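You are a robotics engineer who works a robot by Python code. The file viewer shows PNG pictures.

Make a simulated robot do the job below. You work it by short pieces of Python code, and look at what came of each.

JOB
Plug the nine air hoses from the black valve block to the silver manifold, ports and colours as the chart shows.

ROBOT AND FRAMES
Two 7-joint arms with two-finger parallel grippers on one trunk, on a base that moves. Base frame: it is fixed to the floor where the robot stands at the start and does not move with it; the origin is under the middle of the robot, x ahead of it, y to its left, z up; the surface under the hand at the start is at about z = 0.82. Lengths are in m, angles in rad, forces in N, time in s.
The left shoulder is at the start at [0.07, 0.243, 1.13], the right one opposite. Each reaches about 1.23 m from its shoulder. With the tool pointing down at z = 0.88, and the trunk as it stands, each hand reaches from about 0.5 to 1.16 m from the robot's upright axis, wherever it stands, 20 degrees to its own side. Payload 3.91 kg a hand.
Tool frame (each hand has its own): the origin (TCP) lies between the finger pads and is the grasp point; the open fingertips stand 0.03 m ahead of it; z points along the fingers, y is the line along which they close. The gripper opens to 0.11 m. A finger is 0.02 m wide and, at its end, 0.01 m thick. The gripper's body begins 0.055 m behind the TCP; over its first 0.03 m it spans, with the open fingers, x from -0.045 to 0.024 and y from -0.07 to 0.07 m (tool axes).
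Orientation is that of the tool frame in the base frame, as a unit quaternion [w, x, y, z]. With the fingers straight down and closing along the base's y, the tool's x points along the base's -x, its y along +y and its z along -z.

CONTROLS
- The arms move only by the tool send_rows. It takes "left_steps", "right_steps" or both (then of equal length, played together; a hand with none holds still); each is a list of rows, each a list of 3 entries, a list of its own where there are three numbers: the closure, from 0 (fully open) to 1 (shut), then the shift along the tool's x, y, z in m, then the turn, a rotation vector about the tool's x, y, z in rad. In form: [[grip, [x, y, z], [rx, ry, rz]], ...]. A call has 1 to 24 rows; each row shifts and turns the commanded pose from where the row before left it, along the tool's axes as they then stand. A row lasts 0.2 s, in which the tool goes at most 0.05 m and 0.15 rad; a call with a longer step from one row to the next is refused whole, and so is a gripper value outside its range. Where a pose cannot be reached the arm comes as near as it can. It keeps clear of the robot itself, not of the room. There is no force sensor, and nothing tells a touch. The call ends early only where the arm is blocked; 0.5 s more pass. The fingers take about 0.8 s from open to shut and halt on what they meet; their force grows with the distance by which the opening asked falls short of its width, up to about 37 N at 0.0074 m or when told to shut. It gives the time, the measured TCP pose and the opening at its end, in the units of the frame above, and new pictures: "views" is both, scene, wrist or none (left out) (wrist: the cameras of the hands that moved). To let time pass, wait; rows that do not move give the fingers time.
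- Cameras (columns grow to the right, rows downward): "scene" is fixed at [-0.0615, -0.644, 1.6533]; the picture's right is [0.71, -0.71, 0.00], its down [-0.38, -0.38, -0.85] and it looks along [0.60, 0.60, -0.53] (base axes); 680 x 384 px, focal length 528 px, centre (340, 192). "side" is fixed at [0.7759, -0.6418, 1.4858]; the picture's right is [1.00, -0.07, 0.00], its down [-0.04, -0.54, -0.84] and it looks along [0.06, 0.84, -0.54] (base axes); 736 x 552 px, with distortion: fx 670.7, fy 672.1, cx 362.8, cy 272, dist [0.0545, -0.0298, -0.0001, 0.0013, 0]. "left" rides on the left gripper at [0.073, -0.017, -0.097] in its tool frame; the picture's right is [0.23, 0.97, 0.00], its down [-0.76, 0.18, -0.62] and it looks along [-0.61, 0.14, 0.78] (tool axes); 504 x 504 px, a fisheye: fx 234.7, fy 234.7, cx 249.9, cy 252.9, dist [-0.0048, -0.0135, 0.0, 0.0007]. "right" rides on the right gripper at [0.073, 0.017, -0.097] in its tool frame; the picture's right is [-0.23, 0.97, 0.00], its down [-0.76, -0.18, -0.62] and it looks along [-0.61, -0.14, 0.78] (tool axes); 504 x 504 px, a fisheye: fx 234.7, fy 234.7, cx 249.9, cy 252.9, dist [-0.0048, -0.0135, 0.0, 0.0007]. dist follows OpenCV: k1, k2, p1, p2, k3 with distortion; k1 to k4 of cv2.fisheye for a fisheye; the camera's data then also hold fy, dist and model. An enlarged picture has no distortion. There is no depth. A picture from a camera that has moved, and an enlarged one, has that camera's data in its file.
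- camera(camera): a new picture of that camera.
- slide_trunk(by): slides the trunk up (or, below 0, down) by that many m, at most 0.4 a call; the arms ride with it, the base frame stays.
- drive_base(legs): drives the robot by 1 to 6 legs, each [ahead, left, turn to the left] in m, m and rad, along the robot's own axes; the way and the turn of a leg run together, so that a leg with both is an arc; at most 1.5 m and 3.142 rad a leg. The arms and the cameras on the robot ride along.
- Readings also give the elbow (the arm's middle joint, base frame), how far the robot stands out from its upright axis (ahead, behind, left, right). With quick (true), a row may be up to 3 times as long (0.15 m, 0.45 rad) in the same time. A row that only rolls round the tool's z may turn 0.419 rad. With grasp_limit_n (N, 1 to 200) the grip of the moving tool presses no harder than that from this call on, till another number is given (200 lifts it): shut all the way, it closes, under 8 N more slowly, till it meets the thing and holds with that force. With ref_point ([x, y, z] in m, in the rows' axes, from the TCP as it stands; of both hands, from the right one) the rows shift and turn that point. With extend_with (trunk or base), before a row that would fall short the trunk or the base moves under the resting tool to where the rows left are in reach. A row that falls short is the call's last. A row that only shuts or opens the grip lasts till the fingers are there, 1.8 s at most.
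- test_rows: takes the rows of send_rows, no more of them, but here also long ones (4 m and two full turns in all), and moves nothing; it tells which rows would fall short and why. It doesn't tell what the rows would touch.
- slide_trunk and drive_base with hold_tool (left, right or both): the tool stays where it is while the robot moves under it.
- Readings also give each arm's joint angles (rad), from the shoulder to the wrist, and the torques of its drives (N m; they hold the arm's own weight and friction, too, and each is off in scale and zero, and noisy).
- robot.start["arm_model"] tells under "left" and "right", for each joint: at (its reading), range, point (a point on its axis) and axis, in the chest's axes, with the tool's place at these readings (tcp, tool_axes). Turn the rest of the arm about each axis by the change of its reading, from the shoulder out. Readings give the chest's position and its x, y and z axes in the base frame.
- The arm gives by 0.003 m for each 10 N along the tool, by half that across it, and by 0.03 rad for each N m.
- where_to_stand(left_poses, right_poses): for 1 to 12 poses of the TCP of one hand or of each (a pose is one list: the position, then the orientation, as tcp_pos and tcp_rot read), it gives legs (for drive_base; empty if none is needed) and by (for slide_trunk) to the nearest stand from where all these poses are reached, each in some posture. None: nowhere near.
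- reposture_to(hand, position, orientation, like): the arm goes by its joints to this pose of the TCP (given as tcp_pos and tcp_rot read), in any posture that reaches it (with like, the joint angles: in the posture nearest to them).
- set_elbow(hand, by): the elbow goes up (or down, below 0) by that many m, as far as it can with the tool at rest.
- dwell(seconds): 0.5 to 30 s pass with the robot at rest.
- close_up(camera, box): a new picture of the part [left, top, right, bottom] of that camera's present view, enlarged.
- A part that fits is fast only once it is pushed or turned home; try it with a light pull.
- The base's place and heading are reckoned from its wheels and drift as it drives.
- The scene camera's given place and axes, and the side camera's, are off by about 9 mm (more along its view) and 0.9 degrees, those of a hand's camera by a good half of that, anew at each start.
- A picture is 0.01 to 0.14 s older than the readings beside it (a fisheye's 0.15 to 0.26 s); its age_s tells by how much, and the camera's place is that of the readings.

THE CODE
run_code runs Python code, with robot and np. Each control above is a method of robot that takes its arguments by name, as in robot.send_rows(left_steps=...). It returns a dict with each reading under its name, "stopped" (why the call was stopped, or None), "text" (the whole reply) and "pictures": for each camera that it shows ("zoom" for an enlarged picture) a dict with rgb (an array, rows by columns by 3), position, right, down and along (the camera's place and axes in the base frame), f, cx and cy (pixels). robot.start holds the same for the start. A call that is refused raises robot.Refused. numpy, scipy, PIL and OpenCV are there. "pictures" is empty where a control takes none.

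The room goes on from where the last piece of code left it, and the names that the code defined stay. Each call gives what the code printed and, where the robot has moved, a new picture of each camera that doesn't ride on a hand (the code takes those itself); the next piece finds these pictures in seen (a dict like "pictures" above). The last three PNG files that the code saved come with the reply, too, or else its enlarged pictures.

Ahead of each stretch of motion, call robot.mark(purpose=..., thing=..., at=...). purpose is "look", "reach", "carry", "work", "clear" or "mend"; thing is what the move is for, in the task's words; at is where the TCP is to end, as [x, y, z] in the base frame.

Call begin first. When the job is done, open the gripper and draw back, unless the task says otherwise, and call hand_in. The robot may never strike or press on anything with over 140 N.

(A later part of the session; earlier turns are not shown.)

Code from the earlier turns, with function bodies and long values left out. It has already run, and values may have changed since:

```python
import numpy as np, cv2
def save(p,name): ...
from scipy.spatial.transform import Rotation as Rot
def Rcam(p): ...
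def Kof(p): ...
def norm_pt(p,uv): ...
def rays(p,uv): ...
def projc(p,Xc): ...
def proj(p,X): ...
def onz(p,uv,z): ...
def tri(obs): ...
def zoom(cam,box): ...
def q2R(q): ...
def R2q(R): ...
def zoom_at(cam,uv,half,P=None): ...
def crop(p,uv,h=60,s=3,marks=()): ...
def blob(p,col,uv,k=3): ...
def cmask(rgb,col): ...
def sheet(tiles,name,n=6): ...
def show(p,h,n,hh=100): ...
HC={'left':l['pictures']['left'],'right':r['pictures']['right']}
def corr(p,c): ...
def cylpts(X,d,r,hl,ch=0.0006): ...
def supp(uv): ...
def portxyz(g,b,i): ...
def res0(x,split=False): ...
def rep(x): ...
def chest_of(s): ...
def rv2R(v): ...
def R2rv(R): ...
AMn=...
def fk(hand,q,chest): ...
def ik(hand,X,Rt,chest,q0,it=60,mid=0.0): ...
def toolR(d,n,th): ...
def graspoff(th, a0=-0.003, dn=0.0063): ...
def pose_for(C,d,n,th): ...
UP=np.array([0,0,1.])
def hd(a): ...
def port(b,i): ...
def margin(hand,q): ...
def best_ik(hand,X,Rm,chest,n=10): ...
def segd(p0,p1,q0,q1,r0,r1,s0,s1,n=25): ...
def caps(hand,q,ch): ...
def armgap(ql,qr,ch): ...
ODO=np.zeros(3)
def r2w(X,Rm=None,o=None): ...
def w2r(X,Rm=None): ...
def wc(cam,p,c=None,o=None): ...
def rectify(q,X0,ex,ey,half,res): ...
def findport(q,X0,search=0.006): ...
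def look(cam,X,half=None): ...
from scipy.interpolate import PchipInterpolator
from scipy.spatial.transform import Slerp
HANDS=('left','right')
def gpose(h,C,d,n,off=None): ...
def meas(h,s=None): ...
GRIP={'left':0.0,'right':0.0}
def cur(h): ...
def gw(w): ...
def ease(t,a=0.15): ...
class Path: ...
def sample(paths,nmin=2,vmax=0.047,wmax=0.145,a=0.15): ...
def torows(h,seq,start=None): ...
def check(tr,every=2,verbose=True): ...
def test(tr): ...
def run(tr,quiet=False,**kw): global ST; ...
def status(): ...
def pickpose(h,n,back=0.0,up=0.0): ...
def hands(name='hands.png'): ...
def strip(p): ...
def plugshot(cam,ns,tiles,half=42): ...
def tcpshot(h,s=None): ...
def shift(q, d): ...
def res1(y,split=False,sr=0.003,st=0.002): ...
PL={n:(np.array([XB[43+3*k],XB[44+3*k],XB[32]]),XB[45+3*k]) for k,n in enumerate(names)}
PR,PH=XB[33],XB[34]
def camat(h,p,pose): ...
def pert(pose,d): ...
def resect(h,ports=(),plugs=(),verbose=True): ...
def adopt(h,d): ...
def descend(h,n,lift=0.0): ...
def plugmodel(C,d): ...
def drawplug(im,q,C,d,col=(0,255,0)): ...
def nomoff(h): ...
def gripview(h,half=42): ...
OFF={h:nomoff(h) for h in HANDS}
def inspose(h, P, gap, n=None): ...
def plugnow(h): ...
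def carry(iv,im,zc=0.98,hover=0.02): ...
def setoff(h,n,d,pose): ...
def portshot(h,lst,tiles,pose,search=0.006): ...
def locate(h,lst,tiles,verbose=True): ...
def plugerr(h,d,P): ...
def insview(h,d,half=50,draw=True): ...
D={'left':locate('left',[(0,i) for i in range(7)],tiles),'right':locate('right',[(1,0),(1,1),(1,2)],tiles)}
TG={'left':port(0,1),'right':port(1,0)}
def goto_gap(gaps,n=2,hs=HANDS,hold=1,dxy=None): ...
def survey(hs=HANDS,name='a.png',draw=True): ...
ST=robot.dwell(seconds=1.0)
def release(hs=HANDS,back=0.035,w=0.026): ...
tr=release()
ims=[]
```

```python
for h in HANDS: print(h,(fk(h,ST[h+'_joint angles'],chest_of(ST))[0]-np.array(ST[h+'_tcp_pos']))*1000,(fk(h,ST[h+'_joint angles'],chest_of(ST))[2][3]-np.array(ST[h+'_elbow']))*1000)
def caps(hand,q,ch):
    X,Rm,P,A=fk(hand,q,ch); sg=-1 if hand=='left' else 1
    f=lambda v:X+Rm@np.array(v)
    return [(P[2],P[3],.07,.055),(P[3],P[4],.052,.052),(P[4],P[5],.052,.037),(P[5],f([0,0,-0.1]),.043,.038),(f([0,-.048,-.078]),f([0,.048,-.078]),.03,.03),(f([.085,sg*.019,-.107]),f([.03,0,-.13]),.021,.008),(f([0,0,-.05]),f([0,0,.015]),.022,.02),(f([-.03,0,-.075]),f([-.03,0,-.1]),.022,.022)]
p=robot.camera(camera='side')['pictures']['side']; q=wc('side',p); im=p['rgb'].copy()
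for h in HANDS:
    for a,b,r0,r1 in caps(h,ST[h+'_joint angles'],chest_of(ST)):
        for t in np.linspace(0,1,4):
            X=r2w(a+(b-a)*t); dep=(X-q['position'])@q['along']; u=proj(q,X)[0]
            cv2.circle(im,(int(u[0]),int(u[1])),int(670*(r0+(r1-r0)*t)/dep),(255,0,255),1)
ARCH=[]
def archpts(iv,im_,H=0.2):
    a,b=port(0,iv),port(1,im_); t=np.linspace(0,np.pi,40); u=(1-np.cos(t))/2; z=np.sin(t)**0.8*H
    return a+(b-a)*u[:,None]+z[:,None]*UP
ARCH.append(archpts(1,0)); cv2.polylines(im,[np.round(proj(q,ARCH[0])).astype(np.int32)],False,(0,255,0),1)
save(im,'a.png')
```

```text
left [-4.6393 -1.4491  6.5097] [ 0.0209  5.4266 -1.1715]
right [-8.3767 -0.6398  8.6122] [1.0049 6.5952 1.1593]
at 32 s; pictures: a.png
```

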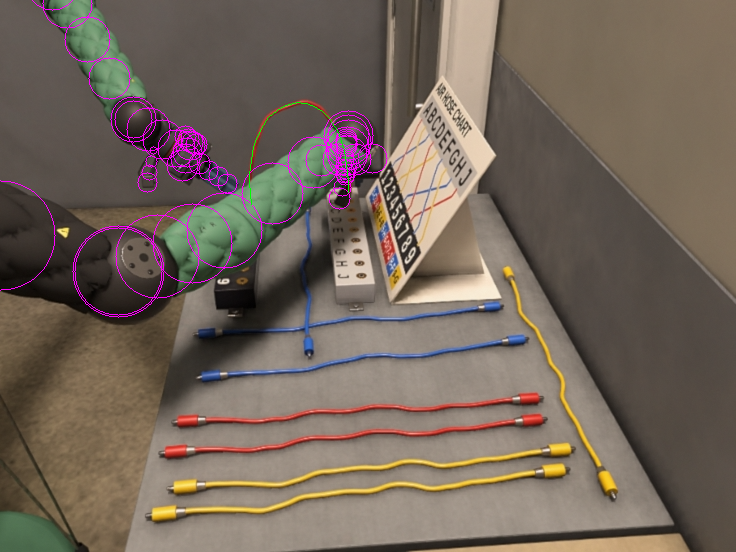

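```python
def grid(o,a,b,n,m): return np.array([o+a*i/(n-1)+b*j/(m-1) for i in range(n) for j in range(m)])
CHART=np.vstack([grid(np.array([0.893,0.283,0.82]),np.array([0.145,0,0.268]),np.array([-0.008,0.38,0]),25,30),grid(np.array([1.078,0.285,0.82]),np.array([-0.09,0,0.17]),np.array([-0.008,0.38,0]),12,30)])
BLOCKS=np.vstack([grid(np.array([0.599,0.285,0.86]),np.array([0.066,0,0]),np.array([-0.005,0.37,0]),6,30),grid(np.array([0.798,0.287,0.86]),np.array([0.066,0,0]),np.array([-0.005,0.37,0]),6,30)])
def ptgap(cp,P):
    best=(9,0)
    for k,(a,b,r0,r1) in enumerate(cp):
        v=b-a; t=np.clip((P-a)@v/(v@v),0,1); d=(np.linalg.norm(P-a-t[:,None]*v,axis=1)-r0-(r1-r0)*t).min()
        if d<best[0]: best=(d,k)
    return best
def wcaps(h,q,ch,X=None):
    cp=caps(h,q,ch); dX=np.zeros(3) if X is None else X-fk(h,q,ch)[0]; o=np.r_[ODO[:2],0]
    return [(a+o+dX*w0,b+o+dX*w1,r0,r1) for (a,b,r0,r1),(w0,w1) in zip(cp,[(0,0),(0,.3),(.3,1)]+[(1,1)]*5)]
def check(tr,q0=None,skip=0):
    ch=chest_of(ST); q=q0 or {h:np.array(ST[h+'_joint angles']) for h in HANDS}; q=dict(q); n=len(next(iter(tr.values()))); W={}; mm={h:(9,) for h in HANDS}
    def upd(k,v):
        if k not in W or v[0]<W[k][0]: W[k]=v
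    for i in range(n):
        for h in tr:
            q[h],e=ik(h,*w2r(tr[h][i][0],tr[h][i][1]),ch,q[h]); rg=AMn[h]['rg']; m=np.minimum(q[h]-rg[:,0],rg[:,1]-q[h]); mm[h]=min(mm[h],(round(float(m.min()),2),int(m.argmin())+1,i))
            if e>2e-3: print('ik short',h,i,round(e,3))
        cp={h:wcaps(h,q[h],ch) for h in HANDS}
        upd('arms',min((segd(a[0],a[1],b[0],b[1],a[2],a[3],b[2],b[3],12),j,k,i) for j,a in enumerate(cp['left']) for k,b in enumerate(cp['right'])))
        for h in tr:
            body=[c if k!=6 else (c[0],c[0]+1e-6,0.01,0.01) for k,c in enumerate(cp[h])]
            upd(h+' chart',ptgap(cp[h],CHART)+(i,)); upd(h+' blocks',ptgap(body,BLOCKS)+(i,))
            if ARCH: upd(h+' arches',ptgap(body,np.vstack(ARCH))+(i,))
    print('rows',n,{k:(round(float(v[0]),3),)+tuple(v[1:]) for k,v in W.items()},'margins',mm)
    print('   end',{h:(q[h].round(2).tolist(),fk(h,q[h],ch)[2][3].round(2).tolist()) for h in tr}); return q
A0={'left':-0.005,'right':-0.004}
def hold(tr,k=2): return {h:list(s)+[s[-1]]*k for h,s in tr.items()}
def back_left(XL,RL,w,s1=1.0):
    X0,R0=cur('left')
    return Path('left',[(0.2*s1,[0.555,X0[1]-0.04,0.95]),(0.62*s1,[0.555,XL[1]+0.3*(X0[1]-XL[1]),0.965]),(0.87*s1,XL+[-0.008,0.012,0.03]),(s1,XL)],[(0.1*s1,R0),(s1,RL)],[(0.3,gw(w))])
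def back_right(XR,RR_,w,s1=1.0):
    X0,R0=cur('right')
    return Path('right',[(0.15*s1,[0.84,X0[1]-0.07,0.955]),(0.55*s1,[0.88,XR[1]+0.3*(X0[1]-XR[1]),0.985]),(0.87*s1,XR+[-0.015,0.008,0.035]),(s1,XR)],[(0.12*s1,R0),(0.97*s1,RR_)],[(0.3,gw(w))])
XL,RL=pickpose('left','Y1n',-0.012,0.035); XR,RR_=pickpose('right','Y1f',0.0,0.03)
tr=hold(sample({'left':back_left(XL,RL,0.025),'right':back_right(XR,RR_,0.024)},a=0.08,wmax=0.149,vmax=0.049))
qq=check(tr); test(tr)
check({'left':[(*pickpose('left','Y1n'),0)],'right':[(*pickpose('right','Y1f'),0)]},qq);
```

```text
rows 31 {'arms': (0.026, 3, 2, 28), 'left chart': (0.278, 6, 0), 'left blocks': (0.086, 6, 0), 'left arches': (0.079, 7, 0), 'right chart': (0.043, 4, 0), 'right blocks': (0.051, 5, 0), 'right arches': (0.058, 7, 0)} margins {'left': (0.08, 4, 7), 'right': (0.25, 2, 0)}
   end {'left': ([1.0, 0.02, -1.43, 1.34, 1.68, -1.7, 1.38], [0.56, 0.39, 1.06]), 'right': ([1.13, 0.61, -1.49, 1.27, -2.53, 0.74, 1.0], [0.52, -0.35, 1.16])}
every row is in reach
rows 1 {'arms': (0.02, 3, 2, 0), 'left chart': (0.27, 2, 0), 'left blocks': (0.115, 1, 0), 'left arches': (0.188, 0, 0), 'right chart': (0.271, 4, 0), 'right blocks': (0.3, 4, 0), 'right arches': (0.636, 4, 0)} margins {'left': (0.32, 6, 0), 'right': (0.31, 5, 0)}
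   end {'left': ([0.99, 0.01, -1.45, 1.26, 1.65, -1.68, 1.32], [0.55, 0.38, 1.05]), 'right': ([1.11, 0.59, -1.5, 1.23, -2.56, 0.7, 1.01], [0.52, -0.34, 1.14])}
at 32 s; pictures: scene, side
```

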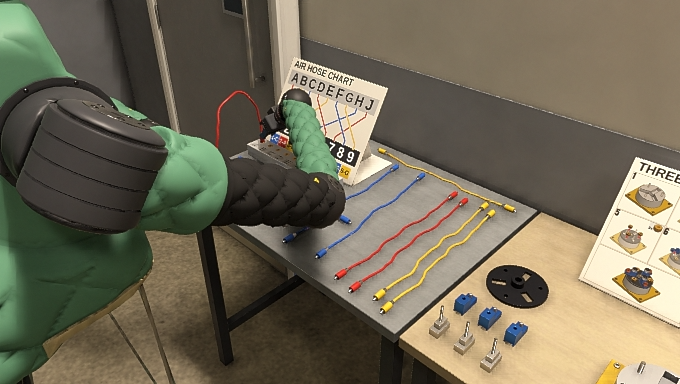

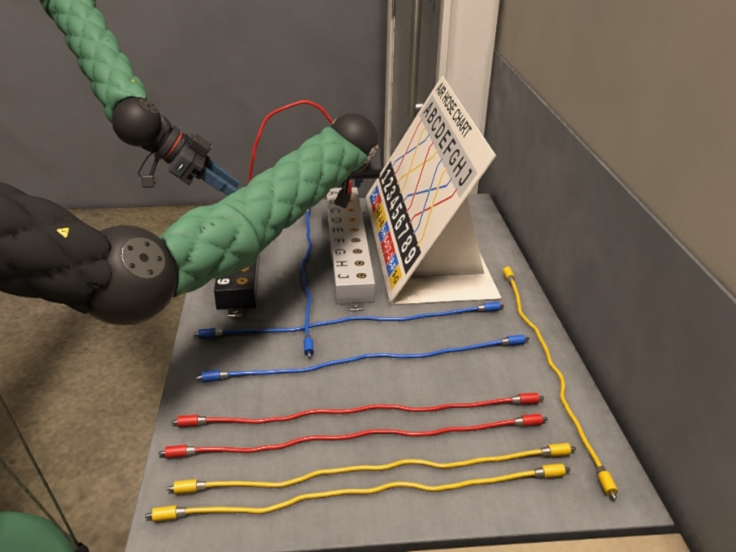

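```python
from scipy.ndimage import gaussian_filter1d
def sample(paths,nmin=2,vmax=0.049,wmax=0.148,a=0.12):
    s=np.linspace(0,1,161); c=np.zeros(160)
    for p in paths.values():
        o=[p.at(u) for u in s]
        c=np.maximum(c,[max(np.linalg.norm(b[0]-a_[0])/vmax,np.linalg.norm(R2rv(a_[1].T@b[1]))/wmax) for a_,b in zip(o,o[1:])])
    c=np.maximum(c,gaussian_filter1d(c,5,mode='nearest')); c=np.maximum(c,0.25*c.mean()); C=np.r_[0,np.cumsum(c)]
    for n in range(max(nmin,int(C[-1]*0.95)),120):
        U=np.interp(ease(np.arange(n+1)/n,a),C/C[-1],s); out={h:[p.at(u) for u in U] for h,p in paths.items()}
        if all(np.linalg.norm(b[0]-a_[0])<=vmax and np.linalg.norm(R2rv(a_[1].T@b[1]))<=wmax for o in out.values() for a_,b in zip(o,o[1:])): return {h:o[1:] for h,o in out.items()}
def back_left(XL,RL,w):
    X0,R0=cur('left')
    return Path('left',[(0.15,[0.565,X0[1]-0.07,0.945]),(0.68,[0.56,XL[1]+0.25*(X0[1]-XL[1]),0.955]),(0.9,XL+[-0.01,0.025,0.025]),(1,XL)],[(0.08,R0),(1,RL)],[(0.3,gw(w))])
def back_right(XR,RR_,w):
    X0,R0=cur('right')
    return Path('right',[(0.15,[0.84,X0[1]-0.08,0.955]),(0.55,[0.89,XR[1]+0.35*(X0[1]-XR[1]),0.98]),(0.87,XR+[-0.015,0.015,0.03]),(1,XR)],[(0.1,R0),(0.95,RR_)],[(0.3,gw(w))])
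tr=hold(sample({'left':back_left(XL,RL,0.025),'right':back_right(XR,RR_,0.024)},a=0.1))
qq=check(tr); t_=test(tr)
if len(tr['left'])<=24 and 'every row' in t_['text']:
    robot.mark(purpose='reach',thing='both plugs of the yellow air hose for 4-B',at=[float(v) for v in XL])
    run(tr); hands()
```

```text
rows 22 {'arms': (0.027, 3, 2, 19), 'left chart': (0.279, 2, 19), 'left blocks': (0.091, 6, 0), 'left arches': (0.083, 7, 0), 'right chart': (0.045, 4, 0), 'right blocks': (0.055, 5, 0), 'right arches': (0.065, 7, 0)} margins {'left': (0.08, 4, 4), 'right': (0.26, 2, 0)}
   end {'left': ([1.01, 0.02, -1.44, 1.34, 1.68, -1.69, 1.38], [0.56, 0.39, 1.06]), 'right': ([1.15, 0.61, -1.52, 1.27, -2.53, 0.73, 1.02], [0.52, -0.35, 1.16])}
every row is in reach
t=37.9 left tcp [ 0.6106 -0.0844  0.8858] d(mm) [ 2.  -0.7 -0.5] drot [ 0.002  0.    -0.004] w 0.026 q [1.02, 0.04, -1.45, 1.39, 1.7, -1.68, 1.4]
t=37.9 right tcp [ 1.0499 -0.0608  0.8799] d(mm) [ 2.1 -1.3 -0.3] drot [ 0.003  0.001 -0.005] w 0.0242 q [1.16, 0.62, -1.51, 1.32, -2.55, 0.77, 1.04]
at 38 s; pictures: scene, side, hands.png
```

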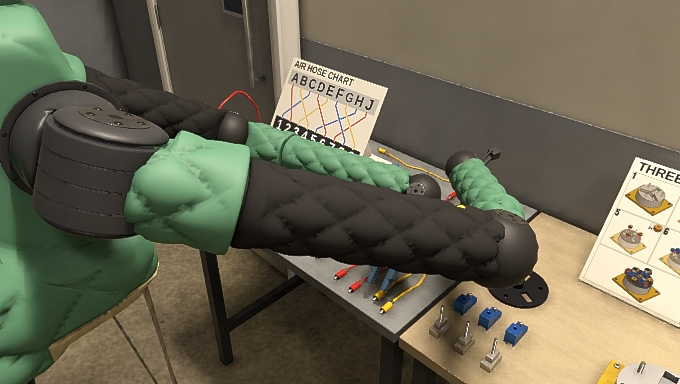

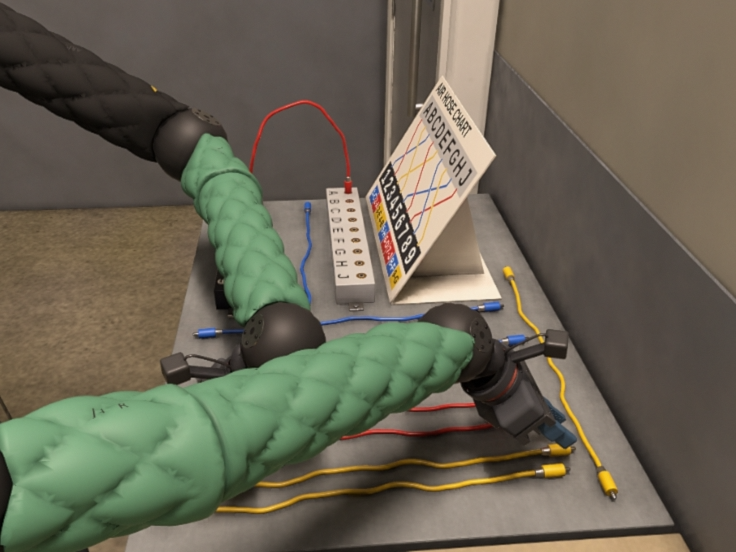

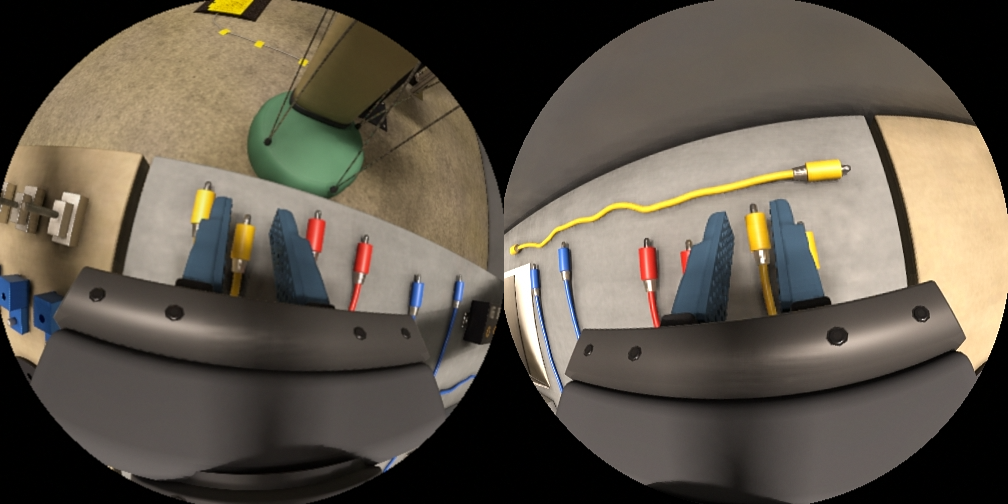

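```python
def plugshot(h,ns,tiles,half=42,pose=None):
    obs=[]; pose=pose or cur(h)
    for n in ns:
        C,a=PL[n]
        if HC.get(h) is None: HC[h]=robot.camera(camera=h)['pictures'][h]
        p=zoom_at(h,proj(camat(h,HC[h],pose),C)[0],half); q=camat(h,p,pose); pr=proj(q,cylpts(C,hd(a),PR,PH)); u=pr.mean(0)
        hh=blob(p,n[0],u,k=5)
        if hh is None: print('no blob',n); continue
        im=p['rgb'].copy(); cv2.polylines(im,[np.round(hh).astype(np.int32)],True,(255,0,255),1); cv2.polylines(im,[cv2.convexHull(np.round(pr).astype(np.int32))],True,(0,255,0),1)
        s=int(max(60,np.ptp(pr,axis=0).max()*0.8)); t=cv2.resize(crop({'rgb':im},u,s,1),(200,200),interpolation=cv2.INTER_AREA); cv2.putText(t,h[0]+n,(2,190),0,0.5,(255,255,255),1); tiles.append(t)
        obs.append((strip(p),n,hh))
    return obs
def locate_table(L,name='a.png'):
    tiles=[]
    for h,ns in L.items():
        o=plugshot(h,ns,[]); d=resect(h,[],o,False); o=plugshot(h,ns,tiles,pose=pert(cur(h),d)); D[h]=resect(h,[],o)
    sheet(tiles,name,5)
locate_table({'left':['Y1n','R2n','B3n','B2n'],'right':['Y1f','R2f','B3f','B2f','Y3m']})
```

```text
left true-cmd: rot [ 0.0019  0.0004 -0.0023] mm [ 1.5 -1.4  0.5] rms 0.13
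right true-cmd: rot [ 0.0034  0.0012 -0.0049] mm [-1.1 -1.1  0.5] rms 0.64
at 38 s; pictures: a.png
```

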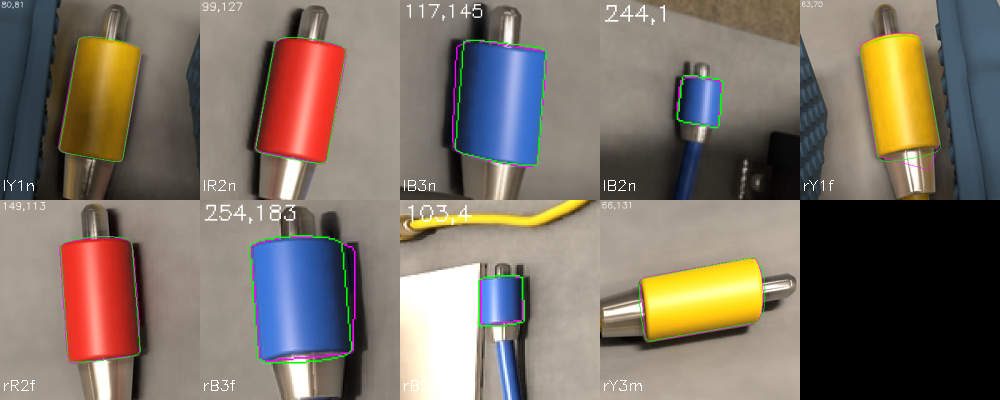

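```python
for h in HANDS: adopt(h,D[h])
def grasp(L):
    tr=hold(sample({h:descend(h,n,0.0003) for h,n in L.items()},nmin=4,a=0.3),1)
    for h in tr: tr[h].append((*tr[h][-1][:2],1.0))
    return tr
tr=grasp({'left':'Y1n','right':'Y1f'}); check(tr); t_=test(tr)
def gripsheet(hs=HANDS,name='b.png'):
    ims=[]
    for h in hs:
        p,q=gripview(h); c,d=OFF[h]; X,Rm=cur(h); im=(255*(p['rgb']/255.)**0.7).astype(np.uint8); drawplug(im,q,X+Rm@c,Rm@d); ims.append(im)
    save(np.hstack(ims),name)
if 'every row' in t_['text']:
    robot.mark(purpose='reach',thing='both plugs of the yellow air hose for 4-B',at=[float(v) for v in tr['left'][-1][0]])
    run(tr)
    locate_table({'left':['R2n','B3n','B2n'],'right':['R2f','B3f','B2f','Y3m']})
    setoff('left','Y1n',D['left'],cur('left')); setoff('right','Y1f',D['right'],cur('right')); gripsheet()
```

```text
rows 6 {'arms': (0.023, 3, 2, 3), 'left chart': (0.266, 2, 3), 'left blocks': (0.118, 1, 3), 'left arches': (0.178, 0, 0), 'right chart': (0.27, 4, 1), 'right blocks': (0.3, 4, 3), 'right arches': (0.636, 4, 3)} margins {'left': (0.33, 6, 0), 'right': (0.29, 5, 3)}
   end {'left': ([1.0, 0.03, -1.47, 1.3, 1.67, -1.66, 1.33], [0.56, 0.38, 1.06]), 'right': ([1.12, 0.59, -1.52, 1.26, -2.57, 0.72, 1.05], [0.53, -0.35, 1.14])}
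every row is in reach
t=39.9 left tcp [ 0.621  -0.0827  0.8505] d(mm) [ 0.4  0.3 -1.1] drot [ 0.     0.002 -0.001] w 0.0131 q [1.0, 0.03, -1.47, 1.32, 1.67, -1.67, 1.34]
t=39.9 right tcp [ 1.0501 -0.0597  0.851 ] d(mm) [ 2.3 -0.2  0.5] drot [-0.001 -0.003  0.004] w 0.013 q [1.13, 0.6, -1.52, 1.28, -2.58, 0.72, 1.06]
left true-cmd: rot [ 0.0009  0.002  -0.0008] mm [0.4 0.4 0.5] rms 0.15
right true-cmd: rot [-0.0002 -0.0026  0.0038] mm [ 0.4 -0.1 -0.1] rms 0.14
left plug in hand: along 0.4 up -0.9 mm, tilt -0.002
right plug in hand: along -0.5 up -0.3 mm, tilt -0.003
at 40 s; pictures: scene, side, a.png, b.png
```

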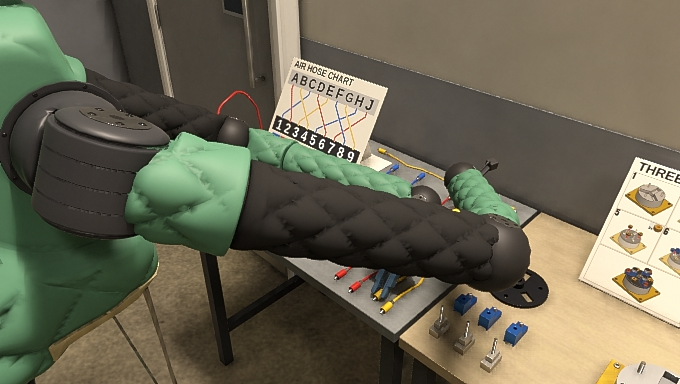

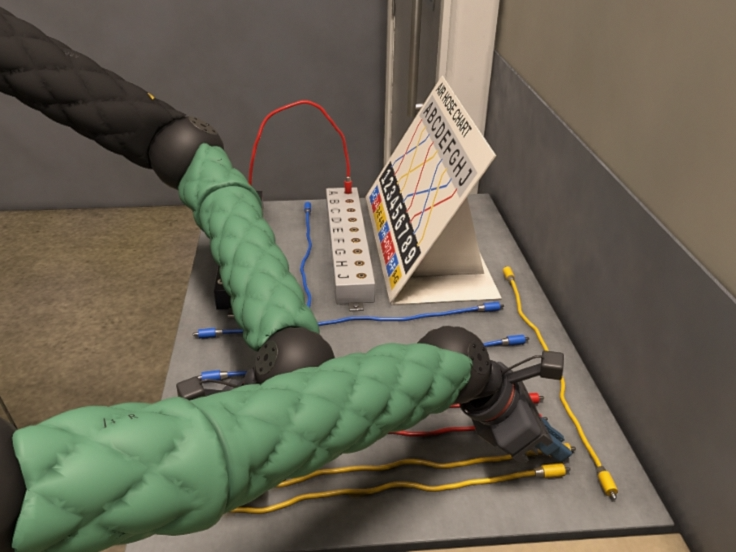

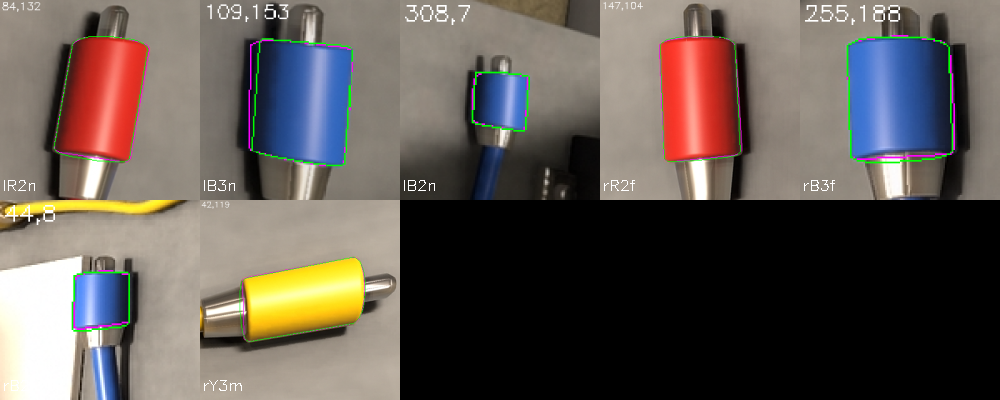

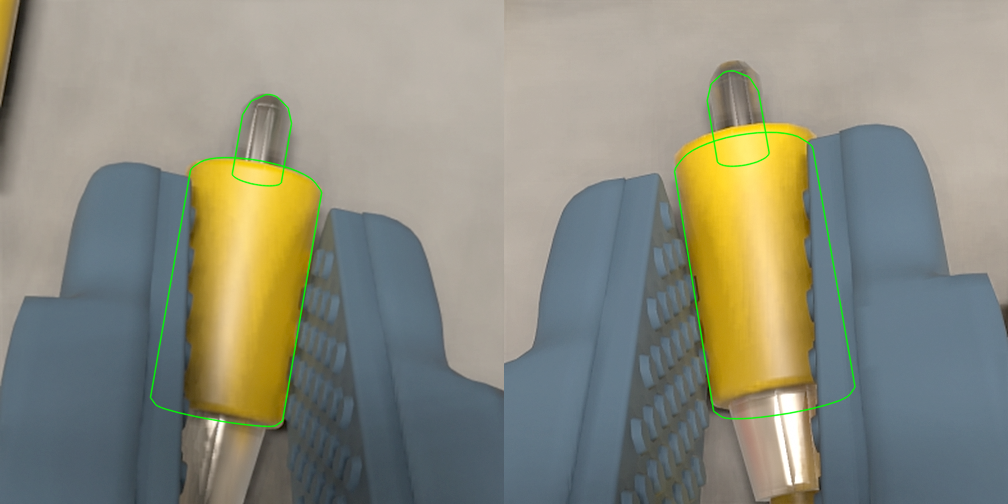

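```python
def nudge(h,along=0,lat=0,up=0):
    c,a=OFF[h]; OFF[h]=(c+0.001*(along*a+lat*np.array([0,1.,0])+up*np.array([a[2],0,-a[0]])),a)
nudge('right',0.9,0.1)
def carry(iv,im,zc=0.955,hover=0.017):
    Pv,Pm=port(0,iv),port(1,im); L0,R0=plugnow('left'),plugnow('right')
    Le,Re=Pv+(PH+hover)*UP,Pm+(PH+hover)*UP
    pl=Path('left',[(0.12,L0+[0.0,0.004,0.04]),(0.5,[0.62,L0[1]+0.42*(Le[1]-L0[1]),zc]),(0.87,[Le[0],Le[1]-0.025,Le[2]+0.6*(zc-Le[2])]),(1,Le)],[(0.03,cur('left')[1]),(0.65,inspose('left',Pv,hover)[1])],ref=OFF['left'][0])
    pr=Path('right',[(0.12,R0+[-0.02,0.004,0.04]),(0.5,[0.875,R0[1]+0.38*(Re[1]-R0[1]),zc]),(0.87,[Re[0],Re[1]-0.025,Re[2]+0.6*(zc-Re[2])]),(1,Re)],[(0.03,cur('right')[1]),(0.8,inspose('right',Pm,hover)[1])],ref=OFF['right'][0])
    return sample({'left':pl,'right':pr},a=0.1)
tr=hold(carry(3,1)); check(tr); t_=test(tr)
```

```text
rows 22 {'arms': (0.023, 3, 2, 0), 'left chart': (0.251, 6, 19), 'left blocks': (0.071, 6, 19), 'left arches': (0.065, 4, 19), 'right chart': (0.039, 4, 19), 'right blocks': (0.044, 5, 19), 'right arches': (0.07, 7, 19)} margins {'left': (0.11, 4, 13), 'right': (0.27, 2, 18)}
   end {'left': ([1.26, 1.25, -2.02, 2.3, -0.06, -1.02, 1.74], [0.29, 0.91, 1.27]), 'right': ([0.95, -0.14, -1.15, 1.01, -1.87, 0.97, 2.43], [0.55, 0.03, 1.05])}
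every row is in reach
at 40 s; pictures: scene, side
```

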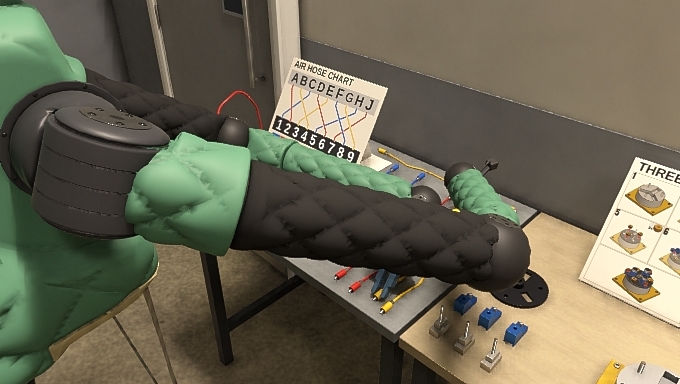

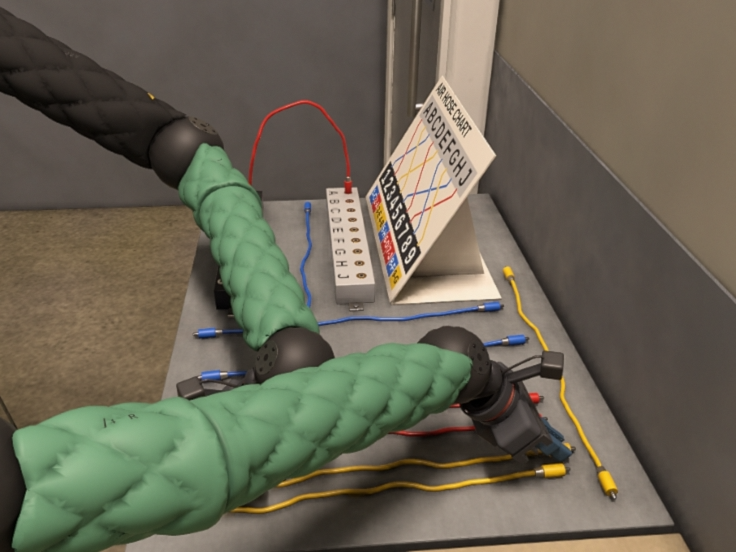

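```python
TG={'left':port(0,3),'right':port(1,1)}
robot.mark(purpose='carry',thing='yellow air hose to valve port 4 and manifold port B',at=[float(v) for v in inspose('left',TG['left'],0)[0]])
run(tr)
LST={'left':[(0,i) for i in (0,2,3,4,5,6)],'right':[(1,1),(1,2),(1,3)]}
survey()
```

```text
t=45.4 left tcp [0.617  0.5096 0.9047] d(mm) [ 0.2 -1.  -2.3] drot [-0.004  0.002  0.003] w 0.0131 q [1.24, 1.24, -2.0, 2.31, -0.05, -1.05, 1.74]
t=45.4 right tcp [0.8399 0.5698 0.9036] d(mm) [ 0.4 -1.2 -4.9] drot [-0.007 -0.003  0.004] w 0.013 q [0.96, -0.11, -1.17, 1.05, -1.86, 0.96, 2.44]
left true-cmd: rot [-0.0047  0.0015  0.0026] mm [-2.6  1.6 -0.8] rms 0.3
  res [[0.1, -0.3], [-0.1, -0.7], [0.3, 0.3], [0.6, 0.2], [-0.2, 0.5], [-1.0, 0.2]]
left tip-port mm [-2.7  1.4  7.2] shoulder gap 16.2 axis [-0.001 -0.005 -1.   ]
right true-cmd: rot [-0.006  -0.0025  0.0029] mm [-0.9 -1.2 -4.7] rms 0.08
  res [[-0.0, 0.1], [-0.0, -0.1], [0.2, -0.1]]
right tip-port mm [-0.8 -1.4  3.2] shoulder gap 12.2 axis [ 0.002 -0.006 -1.   ]
at 45 s; pictures: scene, side, a.png
```

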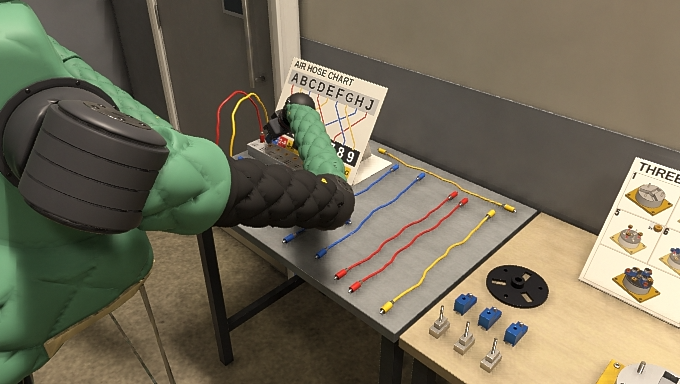

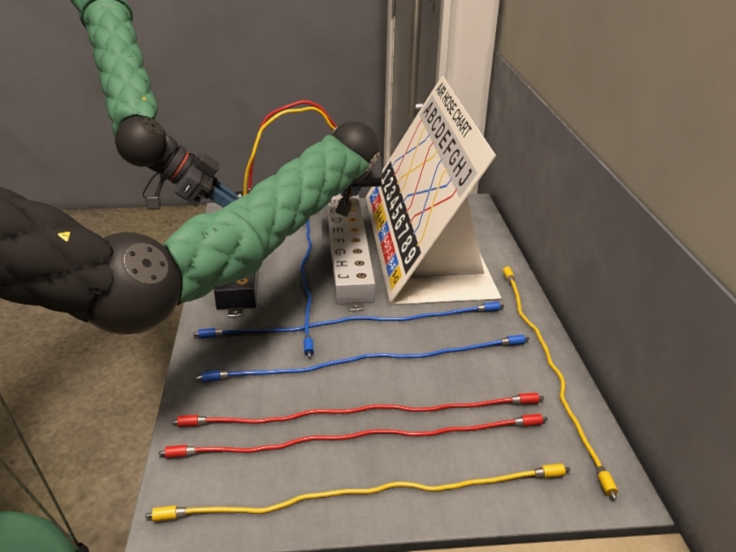

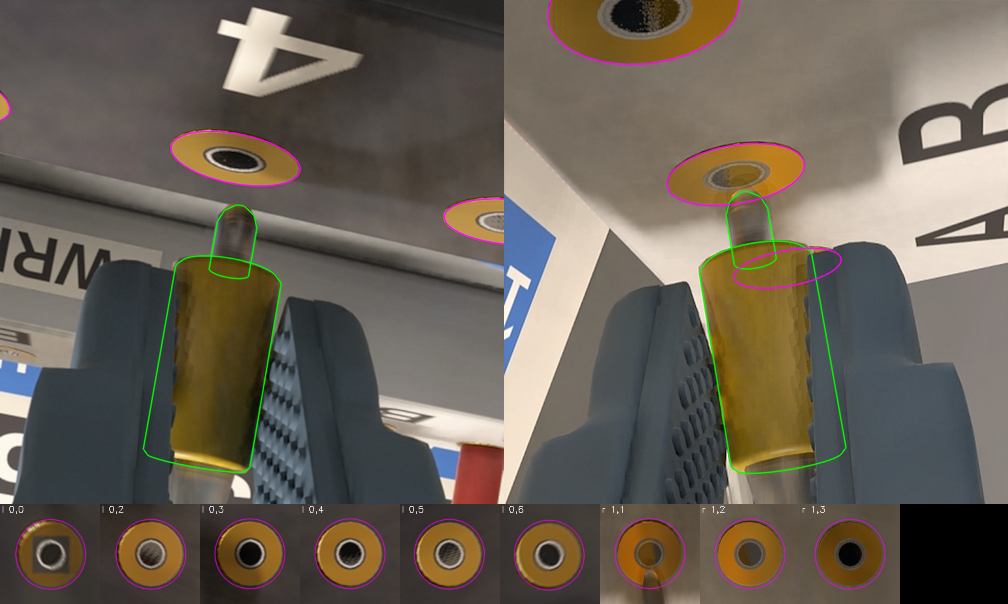

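```python
adopt('right',D['right']); adopt('left',D['left']*np.array([.6,.6,.6,1,1,1]))
def adoptp(h,d,g=1.0):
    X,Rm=cur(h); c=OFF[h][0]; Xt,Rt=pert((X,Rm),d); adopt(h,np.r_[0,0,0,g*((Xt+Rt@c)-(X+Rm@c))])
goto_gap(0.0105,n=2,hold=2); survey()
```

```text
t=46.3 left tcp [0.6201 0.5093 0.8998] d(mm) [ 3.3 -1.3 -0.7] drot [ 0.    -0.001  0.   ] w 0.0131 q [1.23, 1.23, -2.0, 2.3, -0.07, -1.05, 1.74]
t=46.3 right tcp [0.8407 0.5707 0.903 ] d(mm) [ 1.2 -0.3  1. ] drot [ 0.007 -0.002  0.004] w 0.013 q [0.95, -0.11, -1.16, 1.04, -1.86, 0.96, 2.43]
left true-cmd: rot [-0.0008 -0.0009  0.0008] mm [ 0.8 -0.3 -0.3] rms 0.15
  res [[0.4, -0.0], [-0.2, -0.3], [0.3, 0.0], [-0.1, -0.1], [-0.1, 0.3], [-0.0, 0.3]]
left tip-port mm [ 0.9 -0.3  1.2] shoulder gap 10.2 axis [ 0.001 -0.001 -1.   ]
right true-cmd: rot [ 0.0064 -0.0014  0.0031] mm [0.3 0.5 0.4] rms 0.14
  res [[-0.3, -0.1], [0.1, 0.0], [0.4, -0.0]]
right tip-port mm [0.3 0.8 2.1] shoulder gap 11.1 axis [ 0.001  0.006 -1.   ]
at 46 s; pictures: scene, side, a.png
```

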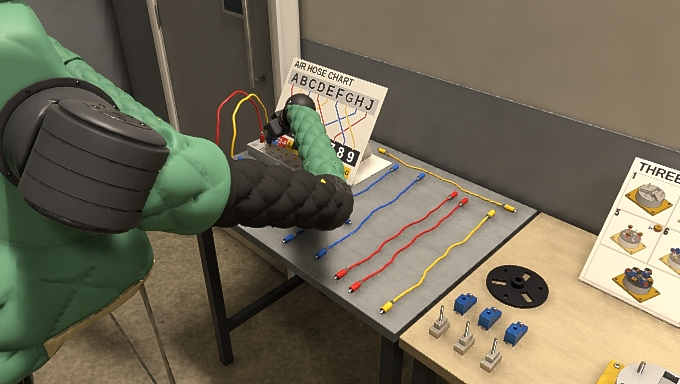

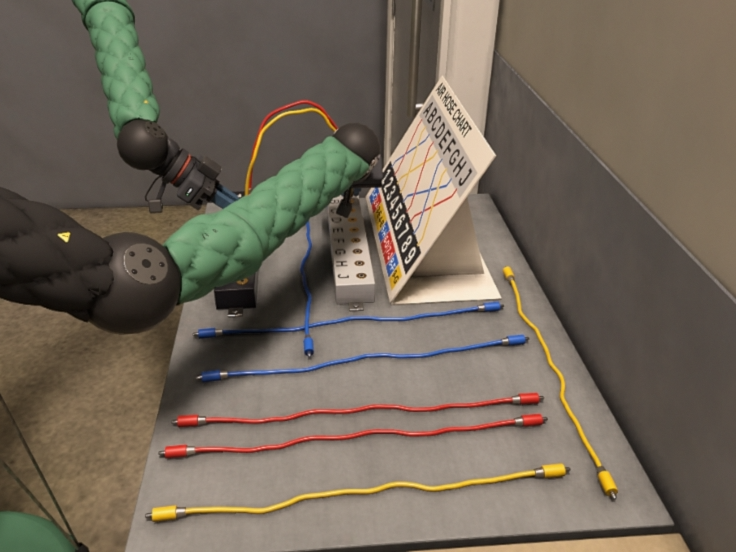

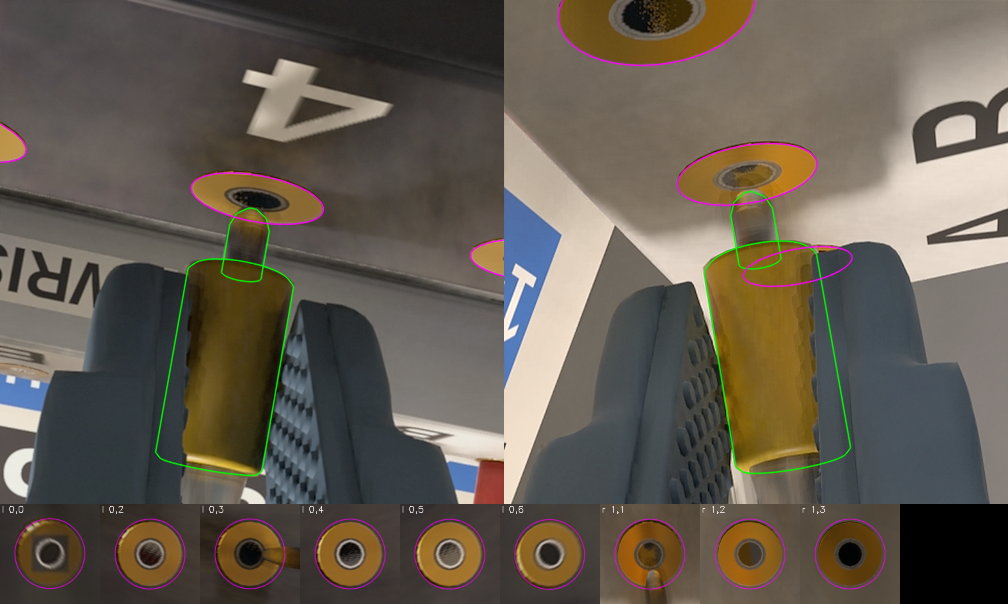

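```python
for h in HANDS: adoptp(h,D[h],0.6)
adopt('right',np.r_[0.003,-0.0007,0.0015,0,0,0])
LST={'left':[(0,i) for i in (0,2,4,5,6)],'right':[(1,2),(1,3)]}
robot.mark(purpose='work',thing='press the yellow plugs home in ports 4 and B',at=[float(v) for v in inspose('left',TG['left'],0)[0]])
goto_gap(-0.0065,n=5,hold=2); survey()
```

```text
t=47.8 left tcp [0.618  0.5096 0.8883] d(mm) [ 1.2 -1.   4.8] drot [ 0.006 -0.021  0.007] w 0.0131 q [1.2, 1.22, -2.0, 2.28, -0.11, -1.06, 1.77]
t=47.8 right tcp [0.8417 0.5694 0.8909] d(mm) [ 2.2 -1.6  5.9] drot [ 0.01   0.001 -0.002] w 0.013 q [0.94, -0.12, -1.16, 1.02, -1.85, 0.94, 2.41]
left true-cmd: rot [ 0.0046 -0.0199  0.0065] mm [-0.3 -0.3  5.4] rms 0.09
  res [[0.1, -0.1], [0.1, -0.0], [0.0, 0.1], [0.1, 0.1], [-0.3, 0.0]]
left tip-port mm [ 0.5  0.1 -9.7] shoulder gap -0.7 axis [ 0.02   0.005 -1.   ]
right true-cmd: rot [ 0.0094  0.001  -0.0021] mm [-0.  -0.4  6. ] rms 0.08
  res [[0.2, -0.1], [-0.1, 0.1]]
right tip-port mm [-0.  -0.  -9.3] shoulder gap -0.3 axis [-0.001  0.009 -1.   ]
at 48 s; pictures: scene, side, a.png
```

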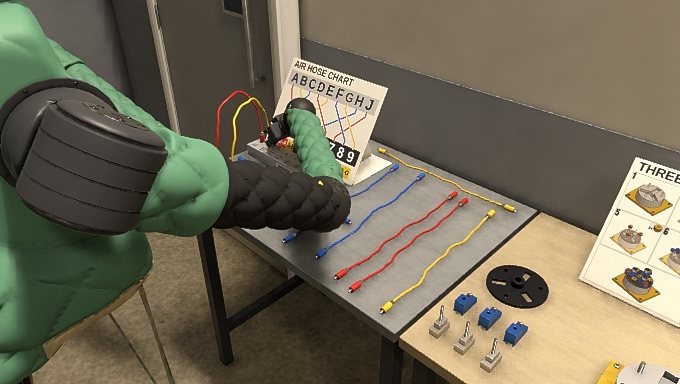

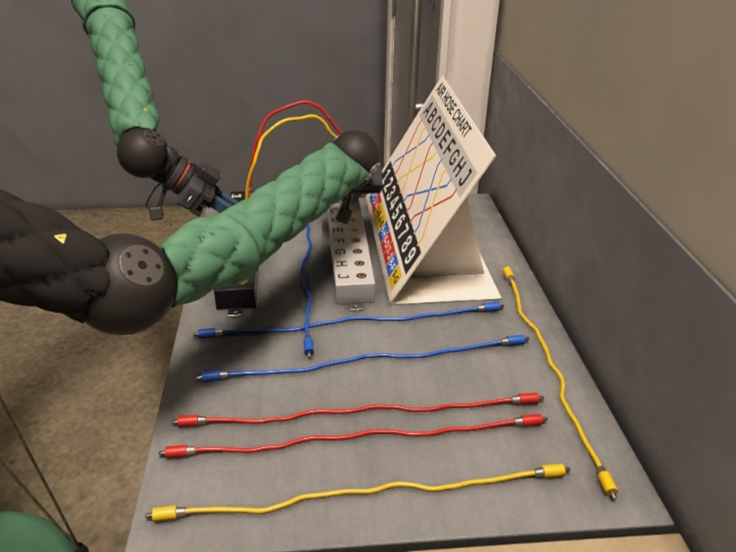

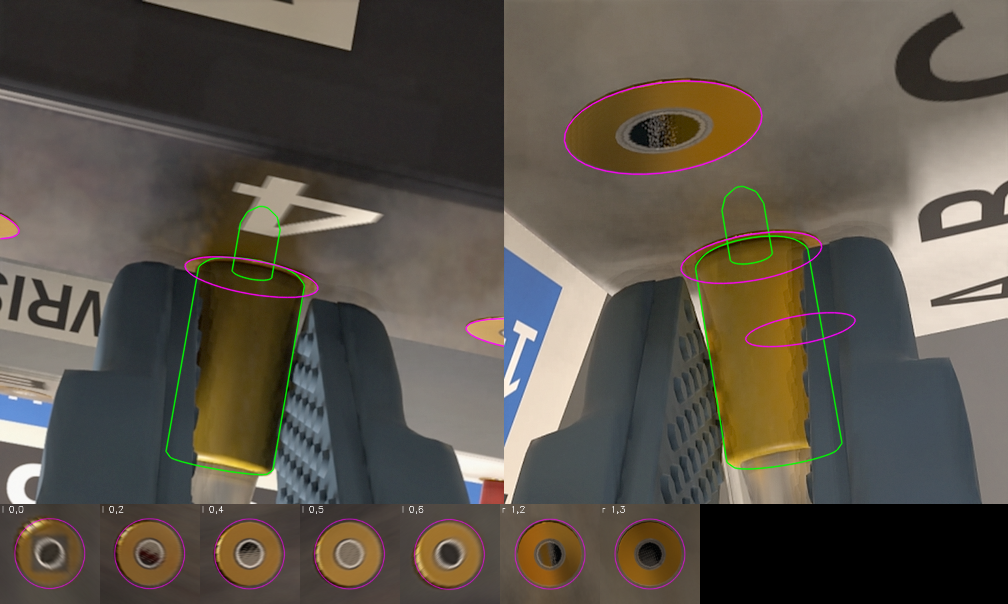

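```python
robot.mark(purpose='work',thing='light pull on the yellow plugs in ports 4 and B',at=[float(v) for v in inspose('left',TG['left'],0.0015)[0]])
goto_gap(0.0017,n=2,hold=2); survey()
```

```text
t=48.7 left tcp [0.6188 0.5099 0.8891] d(mm) [ 2.  -0.7 -2.6] drot [0.004 0.002 0.002] w 0.0131 q [1.23, 1.22, -2.01, 2.29, -0.08, -1.06, 1.76]
t=48.7 right tcp [0.8401 0.5702 0.8909] d(mm) [ 0.6 -0.8 -2.3] drot [-0.007  0.007 -0.005] w 0.013 q [0.95, -0.12, -1.17, 1.03, -1.86, 0.96, 2.43]
left true-cmd: rot [0.0019 0.0014 0.0023] mm [ 0.4 -0.  -2.3] rms 0.17
  res [[0.6, -0.3], [-0.3, -0.2], [0.1, 0.2], [-0.2, 0.1], [0.1, 0.3]]
left tip-port mm [ 0.3  0.1 -9.7] shoulder gap -0.7 axis [-0.001  0.002 -1.   ]
right true-cmd: rot [-0.0063  0.006  -0.0041] mm [ 0.2 -0.1 -1.7] rms 0.14
  res [[0.2, -0.2], [-0.2, 0.3]]
right tip-port mm [ 0.  -0.3 -9.1] shoulder gap -0.1 axis [-0.006 -0.006 -1.   ]
at 49 s; pictures: scene, side, a.png
```

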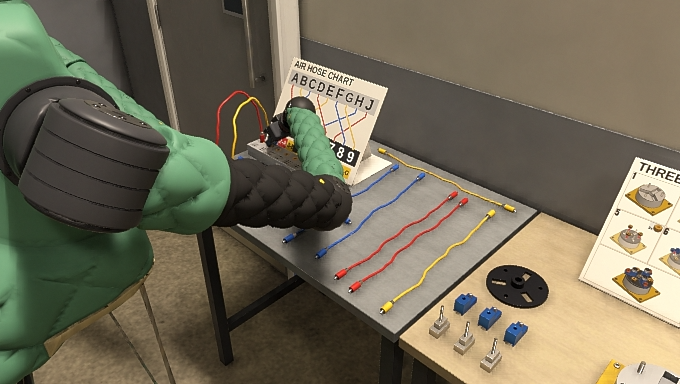

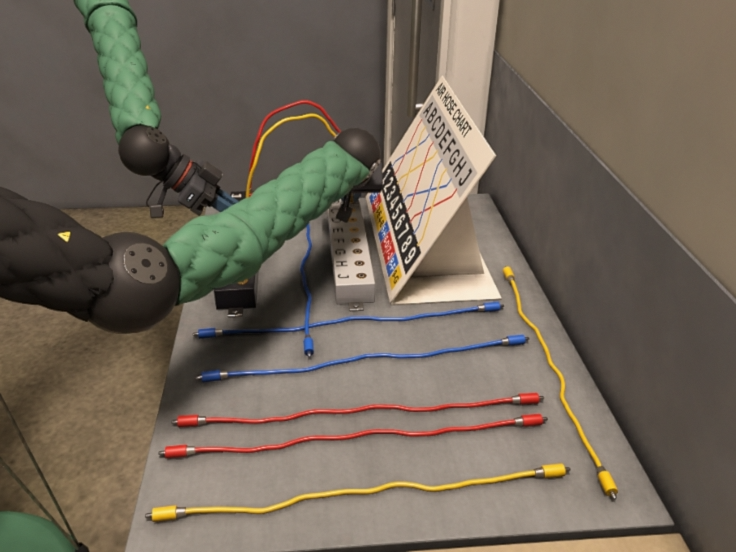

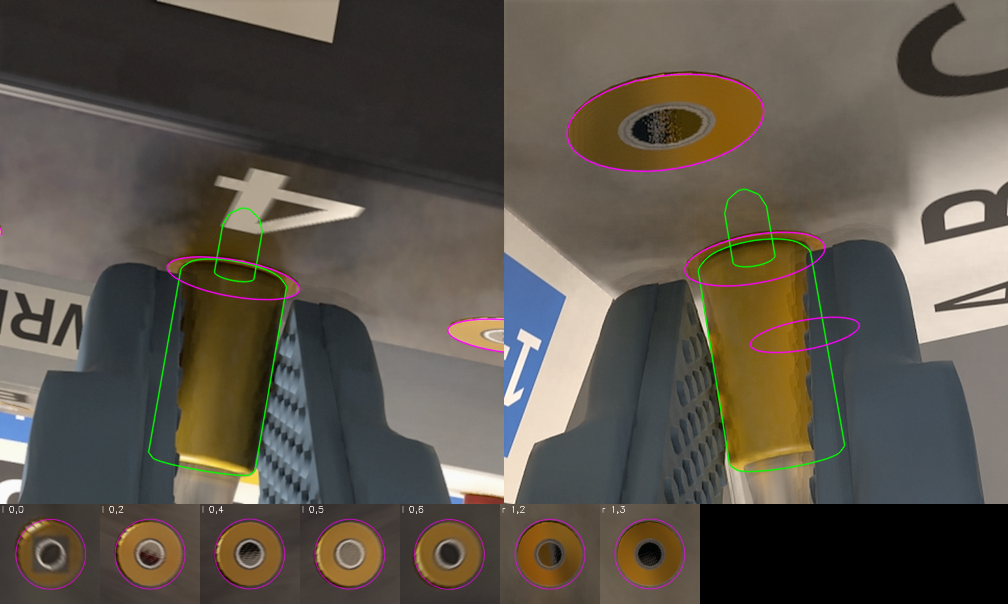

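```python
ARCH.append(archpts(3,1))
def startof(tr,h): return (tr[h][-1][0],tr[h][-1][1])
def join(*trs):
    out={h:[] for h in HANDS if any(h in t for t in trs)}; last={h:(*cur(h),GRIP[h]) for h in out}
    for t in trs:
        n=len(next(iter(t.values())))
        for h in out: out[h]+=list(t[h]) if h in t else [last[h]]*n; last[h]=out[h][-1]
    return out
def opening(hs=HANDS,w=0.026):
    return {h:[(*inspose(h,TG[h],-0.0003),GRIP[h]),(*inspose(h,TG[h],-0.0003),gw(w))] for h in hs}
class Path:
    def __init__(s,h,pk,rk,gk=(),ref=(0,0,0),start=None):
        X,Rm,g0=start or (*cur(h),GRIP[h]); s.ref=np.array(ref,float)
        pk=[(0,X+Rm@s.ref)]+list(pk); rk=[(0,Rm)]+list(rk); gk=[(0,g0)]+list(gk)
        for k in (pk,rk,gk):
            if k[-1][0]<1: k.append((1,k[-1][1]))
        s.p=PchipInterpolator([a for a,_ in pk],np.array([b for _,b in pk])); s.r=Slerp([a for a,_ in rk],Rot.from_matrix([b for _,b in rk])); s.g=gk
    def at(s,u):
        Rm=s.r(float(np.clip(u,0,1))).as_matrix(); return s.p(u)-Rm@s.ref,Rm,float(np.interp(u,[a for a,_ in s.g],[b for _,b in s.g]))
op=opening(); sl,sr=op['left'][-1],op['right'][-1]
XR,RR_=pickpose('right','B1m',0.0,0.03)
pr=Path('right',[(0.12,sr[0]-0.04*sr[1][:,2]),(0.5,[0.80,0.36,0.96]),(0.85,XR+[0.005,0.01,0.035]),(1,XR)],[(0.12,sr[1]),(0.95,RR_)],start=sr)
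pl=Path('left',[(0.3,sl[0]-0.06*sl[1][:,2])],[],start=sl)
tr=join(op,hold(sample({'left':pl,'right':pr},a=0.1))); qq=check(tr); t_=test(tr)
t2={'right':[(*pickpose('right','B1m'),1)]+[(pickpose('right','B1m')[0]+np.array([0,-k*0.04,0.025]),RR_,1) for k in range(1,7)]}
qq2=check(t2,qq); test(join(tr,t2));
```

```text
rows 18 {'arms': (0.126, 6, 4, 0), 'left chart': (0.247, 6, 0), 'left blocks': (0.054, 6, 0), 'left arches': (0.048, 7, 0), 'right chart': (0.031, 4, 0), 'right blocks': (0.026, 5, 0), 'right arches': (0.029, 7, 0)} margins {'left': (0.12, 4, 5), 'right': (0.0, 6, 14)}
   end {'left': ([1.24, 1.29, -2.02, 2.4, -0.08, -1.09, 1.72], [0.27, 0.93, 1.27]), 'right': ([1.28, 0.18, -1.84, 1.47, -2.03, 1.99, 2.88], [0.61, -0.13, 1.19])}
every row is in reach
rows 7 {'arms': (0.194, 6, 3, 0), 'right chart': (0.102, 4, 0), 'right blocks': (0.032, 4, 0), 'right arches': (0.172, 3, 0)} margins {'left': (9,), 'right': (0.03, 6, 1)}
   end {'right': ([1.34, 0.57, -1.92, 1.7, -2.14, 1.86, 2.77], [0.56, -0.33, 1.23])}
every row is in reach
at 49 s; pictures: scene, side
```

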